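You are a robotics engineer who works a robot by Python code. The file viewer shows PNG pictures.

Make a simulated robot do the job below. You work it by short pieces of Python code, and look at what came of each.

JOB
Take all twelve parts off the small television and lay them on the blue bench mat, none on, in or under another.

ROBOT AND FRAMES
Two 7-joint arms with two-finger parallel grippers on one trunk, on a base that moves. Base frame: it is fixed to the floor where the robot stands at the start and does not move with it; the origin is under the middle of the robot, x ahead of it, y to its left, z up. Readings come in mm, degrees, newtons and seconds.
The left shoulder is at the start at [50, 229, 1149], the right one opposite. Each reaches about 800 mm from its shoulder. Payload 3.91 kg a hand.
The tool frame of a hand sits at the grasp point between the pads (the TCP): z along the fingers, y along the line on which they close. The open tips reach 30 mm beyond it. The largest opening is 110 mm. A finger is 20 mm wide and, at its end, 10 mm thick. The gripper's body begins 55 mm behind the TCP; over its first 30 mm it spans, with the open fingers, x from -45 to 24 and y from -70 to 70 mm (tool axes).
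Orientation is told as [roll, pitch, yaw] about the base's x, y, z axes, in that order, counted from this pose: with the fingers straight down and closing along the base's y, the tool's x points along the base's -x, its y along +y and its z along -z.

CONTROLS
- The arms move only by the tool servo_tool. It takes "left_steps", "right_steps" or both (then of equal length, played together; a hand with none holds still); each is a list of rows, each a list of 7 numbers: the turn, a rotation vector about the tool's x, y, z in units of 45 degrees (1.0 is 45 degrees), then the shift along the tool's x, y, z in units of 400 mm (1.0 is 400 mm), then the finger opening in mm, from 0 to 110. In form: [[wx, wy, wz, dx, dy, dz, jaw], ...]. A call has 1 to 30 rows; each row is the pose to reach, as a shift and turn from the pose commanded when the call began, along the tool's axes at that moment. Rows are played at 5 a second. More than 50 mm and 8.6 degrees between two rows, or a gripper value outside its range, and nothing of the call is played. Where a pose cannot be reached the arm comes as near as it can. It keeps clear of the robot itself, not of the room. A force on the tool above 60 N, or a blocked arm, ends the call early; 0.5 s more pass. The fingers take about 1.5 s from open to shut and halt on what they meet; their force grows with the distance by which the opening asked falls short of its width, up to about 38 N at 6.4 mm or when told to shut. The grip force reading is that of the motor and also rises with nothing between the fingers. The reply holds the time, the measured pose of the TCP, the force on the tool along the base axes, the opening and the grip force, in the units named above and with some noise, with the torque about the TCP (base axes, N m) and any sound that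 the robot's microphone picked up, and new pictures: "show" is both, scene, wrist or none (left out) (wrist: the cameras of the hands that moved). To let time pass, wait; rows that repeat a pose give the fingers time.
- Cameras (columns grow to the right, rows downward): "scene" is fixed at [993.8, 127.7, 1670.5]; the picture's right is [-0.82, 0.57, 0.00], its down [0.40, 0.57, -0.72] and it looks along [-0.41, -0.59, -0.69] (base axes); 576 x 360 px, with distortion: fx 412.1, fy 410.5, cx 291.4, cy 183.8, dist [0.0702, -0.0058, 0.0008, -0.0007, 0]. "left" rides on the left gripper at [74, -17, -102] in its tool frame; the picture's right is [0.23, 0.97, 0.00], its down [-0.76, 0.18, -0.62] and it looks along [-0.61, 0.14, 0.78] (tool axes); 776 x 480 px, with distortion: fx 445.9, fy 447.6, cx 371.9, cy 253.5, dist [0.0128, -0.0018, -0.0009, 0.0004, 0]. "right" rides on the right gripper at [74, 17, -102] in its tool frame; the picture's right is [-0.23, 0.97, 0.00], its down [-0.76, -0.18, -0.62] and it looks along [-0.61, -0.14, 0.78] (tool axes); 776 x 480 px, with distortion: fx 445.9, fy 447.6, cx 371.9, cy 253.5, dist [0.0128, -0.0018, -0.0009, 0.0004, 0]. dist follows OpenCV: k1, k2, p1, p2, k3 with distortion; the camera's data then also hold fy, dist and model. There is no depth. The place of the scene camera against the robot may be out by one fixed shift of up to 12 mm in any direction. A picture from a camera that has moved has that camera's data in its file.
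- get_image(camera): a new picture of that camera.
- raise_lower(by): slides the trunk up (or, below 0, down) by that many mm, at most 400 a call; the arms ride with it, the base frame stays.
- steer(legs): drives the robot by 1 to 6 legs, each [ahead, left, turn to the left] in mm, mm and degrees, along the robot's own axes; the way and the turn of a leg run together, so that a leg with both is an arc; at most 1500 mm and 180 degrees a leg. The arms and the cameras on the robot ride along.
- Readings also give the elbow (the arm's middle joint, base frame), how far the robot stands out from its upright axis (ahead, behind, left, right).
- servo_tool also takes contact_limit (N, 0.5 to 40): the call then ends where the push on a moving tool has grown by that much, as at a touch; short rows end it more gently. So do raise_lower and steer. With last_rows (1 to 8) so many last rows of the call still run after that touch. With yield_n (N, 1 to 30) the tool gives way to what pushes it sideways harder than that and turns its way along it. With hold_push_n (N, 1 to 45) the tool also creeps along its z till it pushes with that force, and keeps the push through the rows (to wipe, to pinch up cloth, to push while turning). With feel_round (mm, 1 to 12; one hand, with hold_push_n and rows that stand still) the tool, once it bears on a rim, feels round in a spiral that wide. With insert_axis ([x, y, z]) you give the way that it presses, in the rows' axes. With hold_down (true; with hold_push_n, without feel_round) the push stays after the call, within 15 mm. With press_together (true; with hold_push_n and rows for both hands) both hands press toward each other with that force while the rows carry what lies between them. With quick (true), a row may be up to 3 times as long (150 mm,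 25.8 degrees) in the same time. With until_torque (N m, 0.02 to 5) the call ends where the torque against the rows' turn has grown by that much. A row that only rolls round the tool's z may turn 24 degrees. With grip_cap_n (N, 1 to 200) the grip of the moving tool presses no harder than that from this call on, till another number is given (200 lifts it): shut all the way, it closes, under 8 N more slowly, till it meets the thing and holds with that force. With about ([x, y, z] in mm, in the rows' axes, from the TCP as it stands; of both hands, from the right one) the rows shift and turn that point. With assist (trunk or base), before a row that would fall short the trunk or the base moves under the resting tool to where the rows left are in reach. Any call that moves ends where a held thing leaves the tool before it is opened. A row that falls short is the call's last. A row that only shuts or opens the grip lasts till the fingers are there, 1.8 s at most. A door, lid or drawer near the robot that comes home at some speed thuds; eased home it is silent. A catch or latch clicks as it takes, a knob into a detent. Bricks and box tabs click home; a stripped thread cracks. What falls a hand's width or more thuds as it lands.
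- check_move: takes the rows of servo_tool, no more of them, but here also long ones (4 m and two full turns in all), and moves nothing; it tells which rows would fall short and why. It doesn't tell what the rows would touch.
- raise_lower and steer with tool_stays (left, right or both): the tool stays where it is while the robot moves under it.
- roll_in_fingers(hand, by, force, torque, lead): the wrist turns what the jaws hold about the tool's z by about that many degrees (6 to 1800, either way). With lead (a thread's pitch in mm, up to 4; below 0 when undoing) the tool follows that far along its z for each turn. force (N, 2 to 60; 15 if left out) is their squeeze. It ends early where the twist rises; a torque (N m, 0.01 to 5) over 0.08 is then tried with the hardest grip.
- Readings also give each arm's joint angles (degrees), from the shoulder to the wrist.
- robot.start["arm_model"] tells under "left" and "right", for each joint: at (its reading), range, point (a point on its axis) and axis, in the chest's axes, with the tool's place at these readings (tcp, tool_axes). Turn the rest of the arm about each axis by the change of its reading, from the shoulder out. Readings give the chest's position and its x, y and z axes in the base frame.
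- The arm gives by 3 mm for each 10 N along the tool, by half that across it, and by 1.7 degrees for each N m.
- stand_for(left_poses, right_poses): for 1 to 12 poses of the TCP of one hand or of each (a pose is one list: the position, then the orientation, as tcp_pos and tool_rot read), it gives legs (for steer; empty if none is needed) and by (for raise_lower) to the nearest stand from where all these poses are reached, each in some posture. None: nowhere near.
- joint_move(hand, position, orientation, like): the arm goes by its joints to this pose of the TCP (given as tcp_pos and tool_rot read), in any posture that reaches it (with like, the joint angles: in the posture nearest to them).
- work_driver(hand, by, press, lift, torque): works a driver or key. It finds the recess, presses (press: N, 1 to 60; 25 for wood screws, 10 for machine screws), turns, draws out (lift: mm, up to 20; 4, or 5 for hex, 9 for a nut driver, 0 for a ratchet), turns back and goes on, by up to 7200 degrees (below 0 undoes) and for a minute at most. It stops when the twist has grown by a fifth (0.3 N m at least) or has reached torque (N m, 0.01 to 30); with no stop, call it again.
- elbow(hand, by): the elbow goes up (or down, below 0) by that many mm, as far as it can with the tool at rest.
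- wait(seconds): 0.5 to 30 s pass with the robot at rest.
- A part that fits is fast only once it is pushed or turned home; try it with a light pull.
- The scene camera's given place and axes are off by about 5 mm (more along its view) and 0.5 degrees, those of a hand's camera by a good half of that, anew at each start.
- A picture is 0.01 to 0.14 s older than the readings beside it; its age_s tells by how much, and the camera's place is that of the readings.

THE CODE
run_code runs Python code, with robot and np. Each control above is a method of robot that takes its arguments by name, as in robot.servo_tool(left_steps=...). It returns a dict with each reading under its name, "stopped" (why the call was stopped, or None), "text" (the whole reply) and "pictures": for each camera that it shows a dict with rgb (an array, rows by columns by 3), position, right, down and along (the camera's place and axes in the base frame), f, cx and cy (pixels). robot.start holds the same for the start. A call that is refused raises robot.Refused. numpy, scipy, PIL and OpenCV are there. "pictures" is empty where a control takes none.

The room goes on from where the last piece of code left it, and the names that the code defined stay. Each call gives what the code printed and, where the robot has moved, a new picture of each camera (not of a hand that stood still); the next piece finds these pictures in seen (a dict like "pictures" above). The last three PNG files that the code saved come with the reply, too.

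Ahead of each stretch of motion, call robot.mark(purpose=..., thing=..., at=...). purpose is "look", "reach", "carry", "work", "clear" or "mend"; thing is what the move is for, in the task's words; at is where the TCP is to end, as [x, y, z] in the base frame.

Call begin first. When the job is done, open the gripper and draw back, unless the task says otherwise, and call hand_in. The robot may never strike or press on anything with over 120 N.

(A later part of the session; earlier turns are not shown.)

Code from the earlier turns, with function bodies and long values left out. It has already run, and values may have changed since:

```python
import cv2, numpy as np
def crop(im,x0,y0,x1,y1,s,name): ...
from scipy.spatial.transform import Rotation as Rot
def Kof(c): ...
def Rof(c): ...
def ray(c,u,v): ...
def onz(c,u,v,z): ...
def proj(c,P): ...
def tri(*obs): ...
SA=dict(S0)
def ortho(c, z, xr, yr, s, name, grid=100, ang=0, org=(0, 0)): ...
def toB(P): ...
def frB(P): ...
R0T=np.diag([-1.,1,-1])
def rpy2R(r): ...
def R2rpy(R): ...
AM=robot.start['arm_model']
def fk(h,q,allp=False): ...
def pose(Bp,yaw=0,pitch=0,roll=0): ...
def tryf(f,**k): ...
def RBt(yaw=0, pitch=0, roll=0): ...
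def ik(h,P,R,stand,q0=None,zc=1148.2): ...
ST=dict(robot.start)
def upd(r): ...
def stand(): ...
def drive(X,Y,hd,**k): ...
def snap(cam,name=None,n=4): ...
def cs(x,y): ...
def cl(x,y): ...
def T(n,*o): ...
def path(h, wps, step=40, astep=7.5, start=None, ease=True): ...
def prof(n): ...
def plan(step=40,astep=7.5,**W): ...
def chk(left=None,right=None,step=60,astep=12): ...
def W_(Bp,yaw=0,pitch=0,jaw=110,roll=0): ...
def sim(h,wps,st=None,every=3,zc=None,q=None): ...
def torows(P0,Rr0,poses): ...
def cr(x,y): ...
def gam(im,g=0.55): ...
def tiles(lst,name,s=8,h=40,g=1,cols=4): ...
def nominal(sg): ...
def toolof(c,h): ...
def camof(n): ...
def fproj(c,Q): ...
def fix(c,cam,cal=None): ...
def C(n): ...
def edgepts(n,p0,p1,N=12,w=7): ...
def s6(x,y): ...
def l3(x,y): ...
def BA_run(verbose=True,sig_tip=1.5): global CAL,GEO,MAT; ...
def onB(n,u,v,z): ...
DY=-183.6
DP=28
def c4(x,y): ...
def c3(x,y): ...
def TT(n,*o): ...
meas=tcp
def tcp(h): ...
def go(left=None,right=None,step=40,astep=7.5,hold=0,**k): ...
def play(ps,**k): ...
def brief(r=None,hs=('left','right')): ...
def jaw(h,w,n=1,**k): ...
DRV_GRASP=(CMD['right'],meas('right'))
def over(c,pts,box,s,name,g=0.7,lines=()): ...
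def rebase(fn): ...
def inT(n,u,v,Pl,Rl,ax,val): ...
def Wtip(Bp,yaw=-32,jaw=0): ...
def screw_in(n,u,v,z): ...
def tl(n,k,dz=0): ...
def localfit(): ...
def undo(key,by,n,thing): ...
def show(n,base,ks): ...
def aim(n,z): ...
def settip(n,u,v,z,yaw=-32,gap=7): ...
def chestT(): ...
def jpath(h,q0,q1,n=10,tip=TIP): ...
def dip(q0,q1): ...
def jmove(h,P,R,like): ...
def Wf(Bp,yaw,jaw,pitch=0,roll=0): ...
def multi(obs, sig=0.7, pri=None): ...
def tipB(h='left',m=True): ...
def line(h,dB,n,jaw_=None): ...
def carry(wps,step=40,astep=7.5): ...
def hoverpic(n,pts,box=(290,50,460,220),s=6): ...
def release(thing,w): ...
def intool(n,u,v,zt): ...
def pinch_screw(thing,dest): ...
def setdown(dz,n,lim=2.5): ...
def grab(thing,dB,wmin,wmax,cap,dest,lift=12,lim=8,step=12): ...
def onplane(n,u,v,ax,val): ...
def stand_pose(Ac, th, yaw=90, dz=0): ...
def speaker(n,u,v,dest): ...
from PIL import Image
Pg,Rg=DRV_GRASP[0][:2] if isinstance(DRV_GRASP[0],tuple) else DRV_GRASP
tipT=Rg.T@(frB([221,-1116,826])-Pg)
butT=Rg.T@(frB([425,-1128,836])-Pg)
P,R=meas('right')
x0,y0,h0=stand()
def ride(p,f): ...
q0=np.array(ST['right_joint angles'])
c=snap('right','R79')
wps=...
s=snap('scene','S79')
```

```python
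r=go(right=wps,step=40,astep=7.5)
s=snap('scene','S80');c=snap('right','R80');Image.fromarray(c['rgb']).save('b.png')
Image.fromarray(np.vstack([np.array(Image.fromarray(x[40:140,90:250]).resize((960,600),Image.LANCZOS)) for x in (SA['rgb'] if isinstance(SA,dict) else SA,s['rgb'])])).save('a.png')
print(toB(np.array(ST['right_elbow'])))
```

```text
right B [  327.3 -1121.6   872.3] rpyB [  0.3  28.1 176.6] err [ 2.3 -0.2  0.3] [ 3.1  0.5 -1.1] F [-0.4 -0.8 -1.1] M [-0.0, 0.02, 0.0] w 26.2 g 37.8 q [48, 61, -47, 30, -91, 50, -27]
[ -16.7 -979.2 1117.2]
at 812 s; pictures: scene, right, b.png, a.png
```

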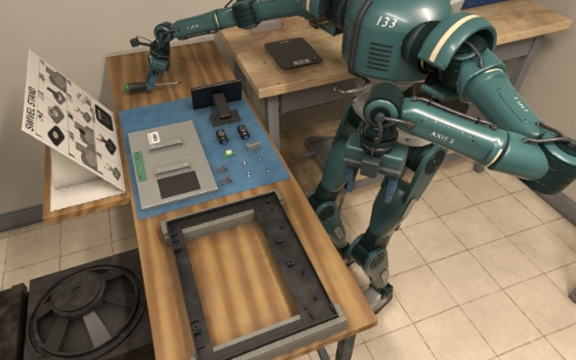

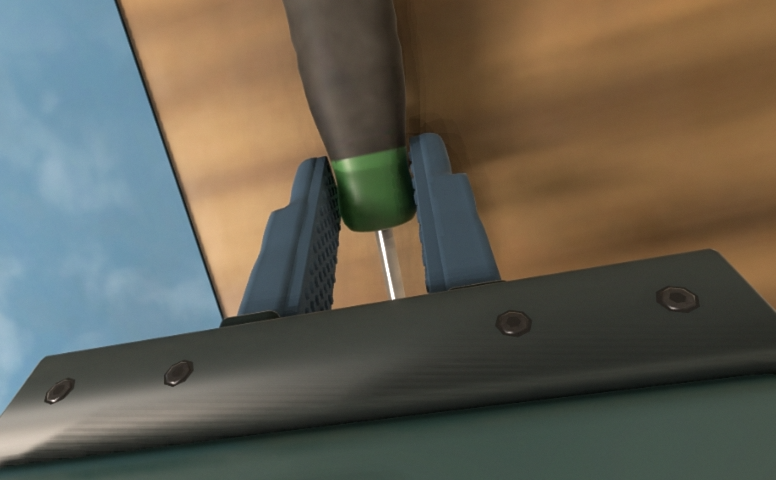

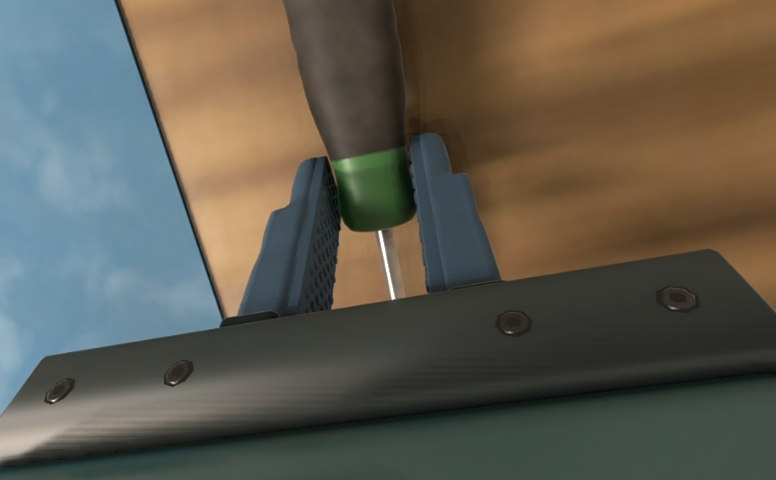

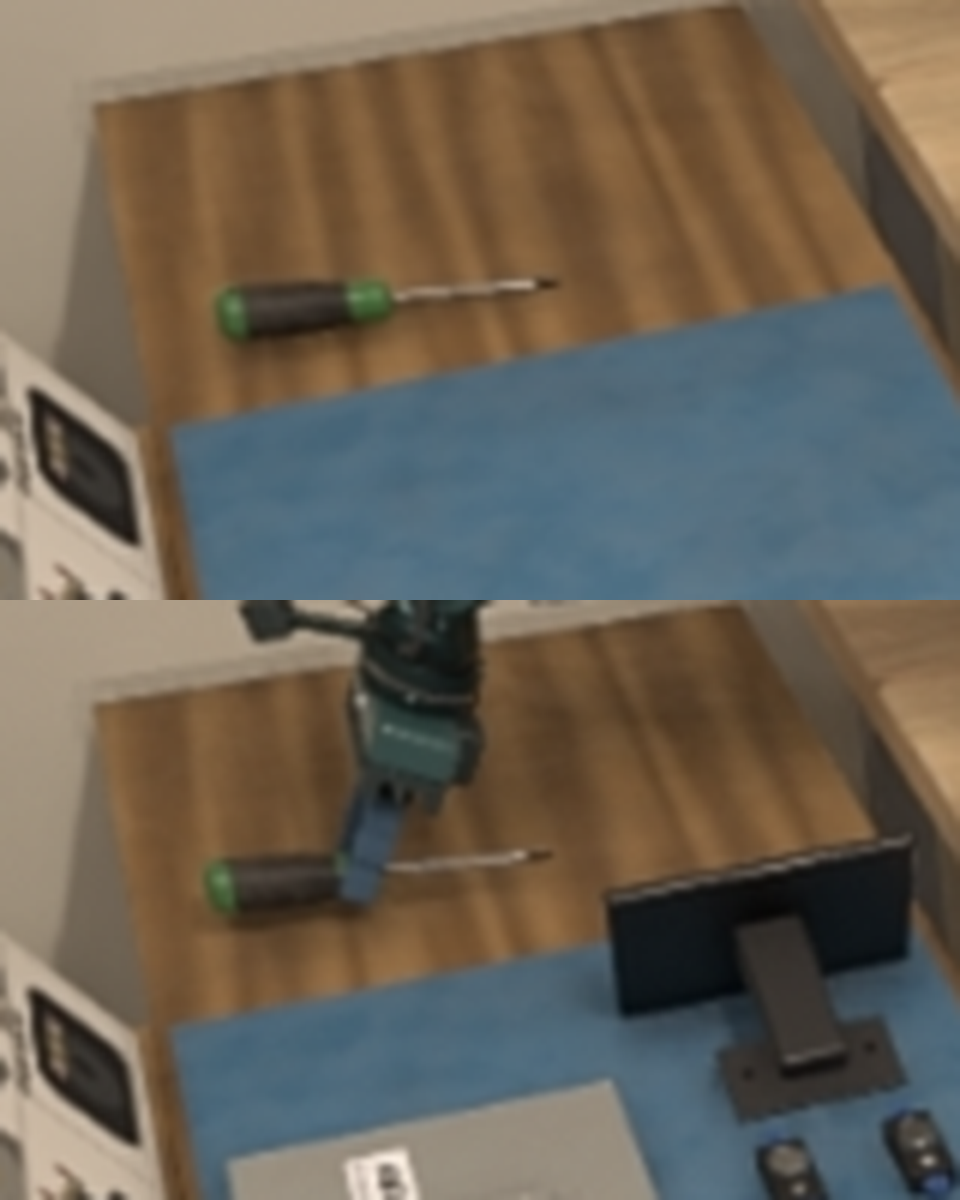

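```python
r=play(line('right',[-2,0,-24],8),contact_limit=3)
c=snap('right','R81');Image.fromarray(c['rgb']).save('b.png')
```

```text
STOPPED stopped in row 8 (right hand): the force on the tool changed by as much as was asked; the commanded pose now lies on the row's line, as far along as the tool got
  > stopped in row 8 (right hand): the force on the tool changed by as much as was asked; the commanded pose now lies on the row's line, as far along as the tool got
right B [  327.  -1122.    852.8] rpyB [  0.2  28.4 176.7] err [0. 0. 0.] [ 0.1  0.9 -0.1] F [ 0.5 -0.5  0.4] M [0.03, 0.02, 0.02] w 26.2 g 38.0 q [48, 58, -47, 24, -90, 48, -31]
at 814 s; pictures: scene, right, b.png
```

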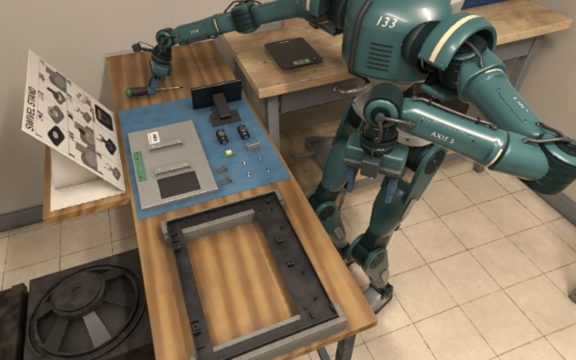

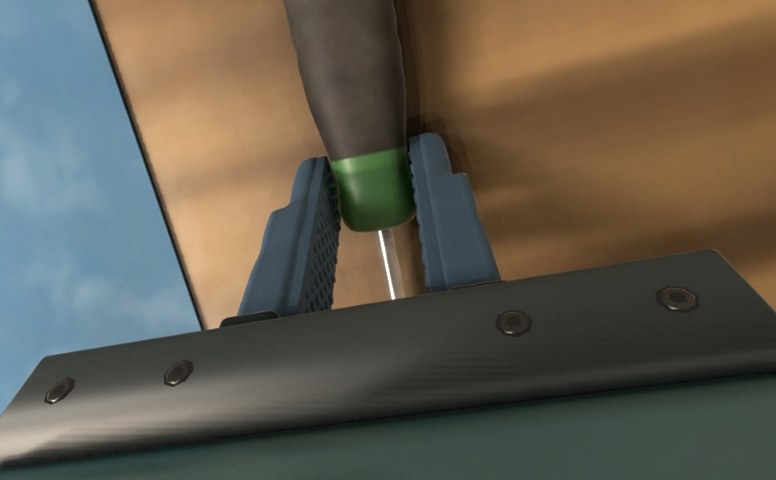

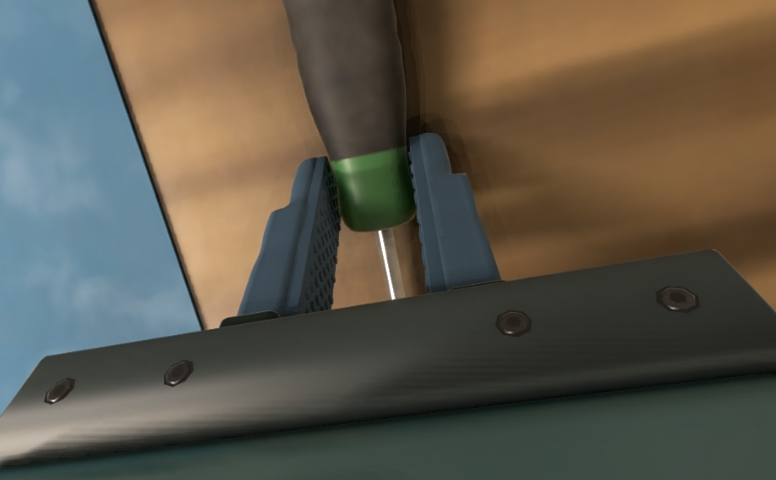

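```python
wps=[W_([322,-1122,905],DY,DP,46),W_([290,-1085,985],-172,30,60),W_([240,-980,1060],-150,34,70)]
robot.mark(purpose='clear',thing='screwdriver',at=wps[-1][0].tolist())
r=jaw('right',42)
a=snap('right','R82',1);b=snap('right','R83',1)
Image.fromarray(np.hstack([a['rgb'][:320,200:560],b['rgb'][:320,200:560]])).save('b.png')
r=chk(right=wps)
```

```text
right B [  326.6 -1121.5   853.4] rpyB [  0.2  28.4 176.7] err [-0.4  0.5  0.6] [-0.6 -0.4  0.1] F [-1.3 -0.2 -0.2] M [0.01, -0.01, -0.02] w 42.4 g 0.1 q [48, 58, -46, 24, -89, 48, -31]
7 every row is in reach
at 815 s; pictures: scene, right, b.png
```

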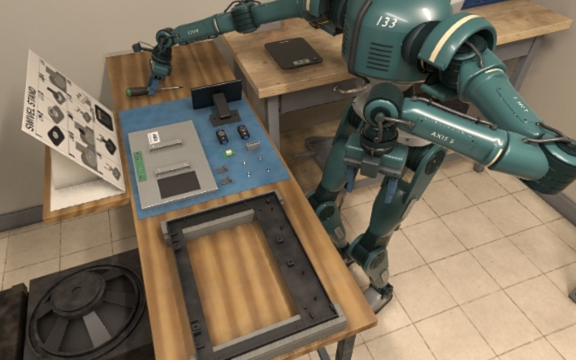

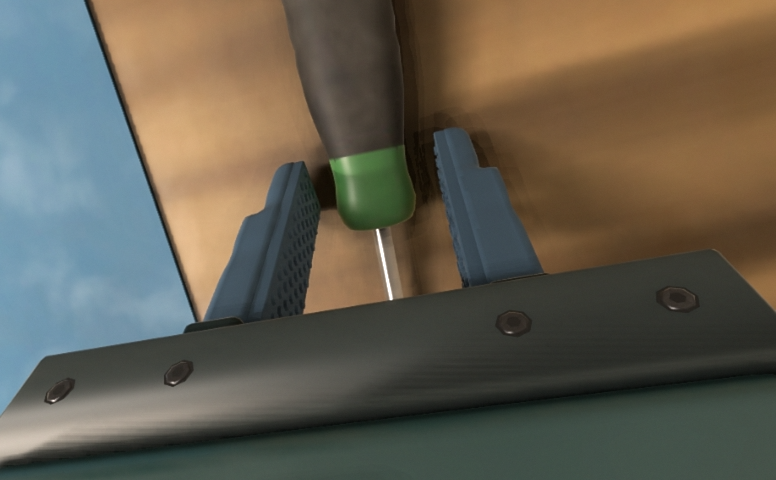

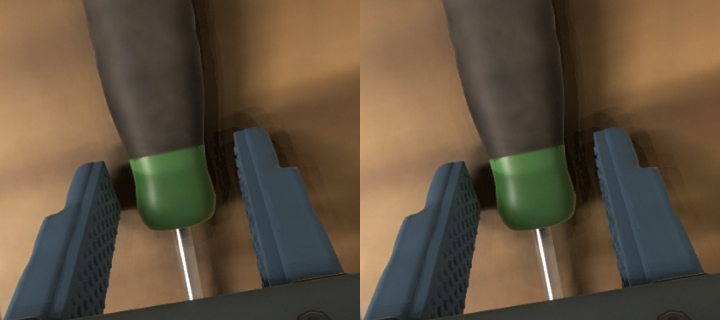

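```python
r=go(right=wps,step=42)
s=snap('scene','S84',8);c=snap('right','R84');Image.fromarray(c['rgb']).save('b.png')
S0=SA['rgb'] if isinstance(SA,dict) else SA
Image.fromarray(np.hstack([np.array(Image.fromarray(x[0:360,10:390]).resize((950,900),Image.LANCZOS)) for x in (S0,s['rgb'])])).save('a.png')
crop(s['rgb'],105,70,295,225,6,'c.png')
```

```text
right B [ 238.5 -980.6 1062. ] rpyB [  -0.2   34.1 -150.2] err [-1.5 -0.6  2. ] [-0.9 -0.4  1.1] F [-0.2 -0.1  0.4] M [0.03, 0.01, 0.01] w 69.7 g 0.1 q [38, 101, -47, 93, -66, 50, -29]
at 817 s; pictures: scene, right, b.png, a.png, c.png
```

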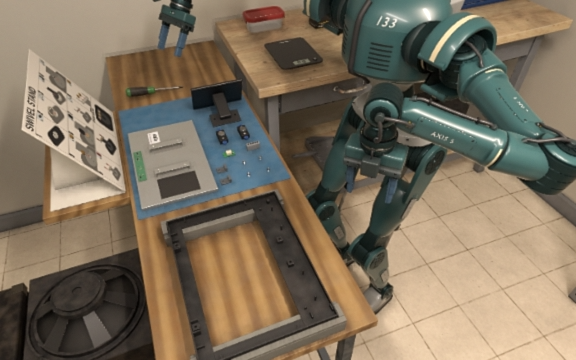

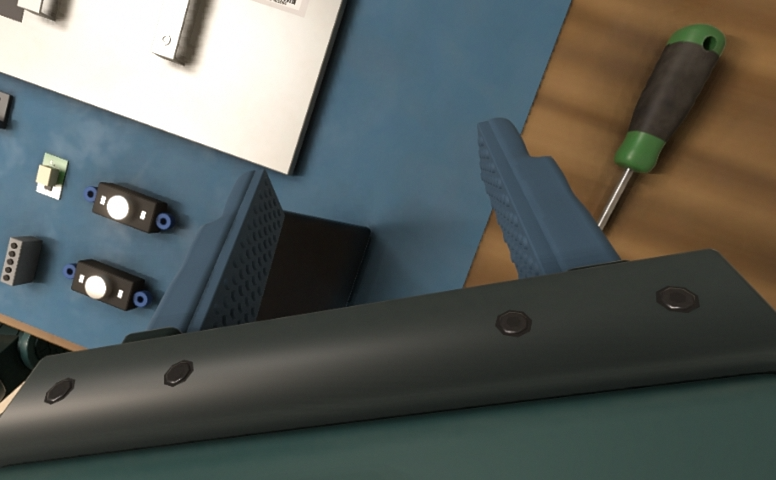

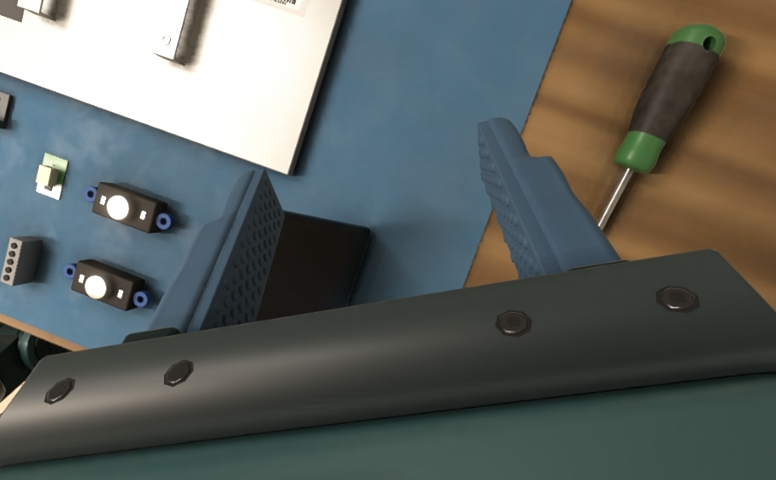

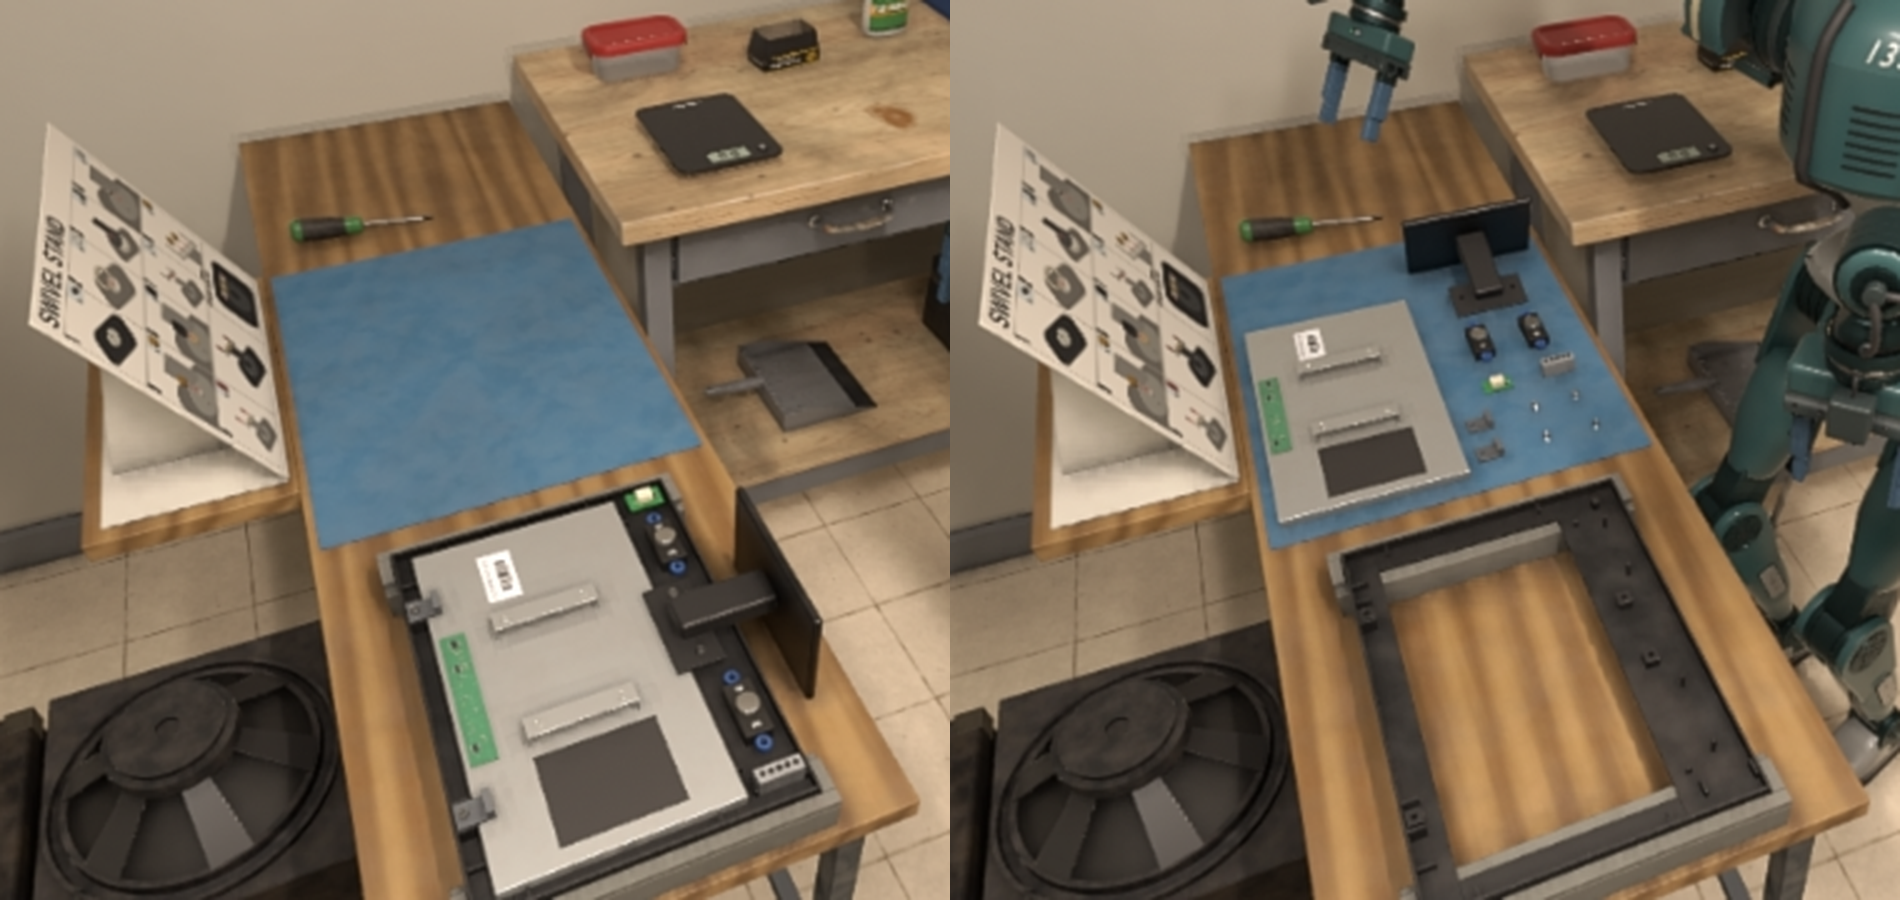

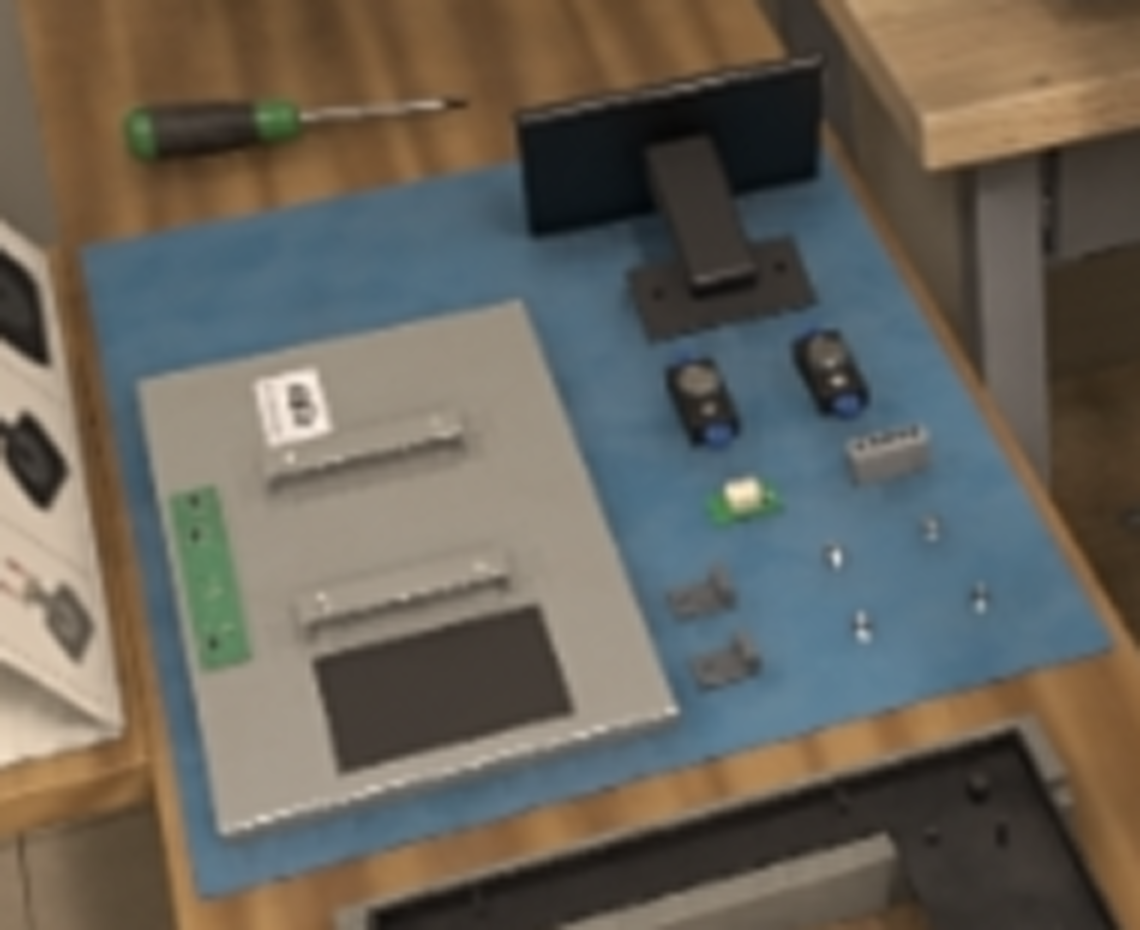

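Request:
hand_in()

```text
Handed in.
```

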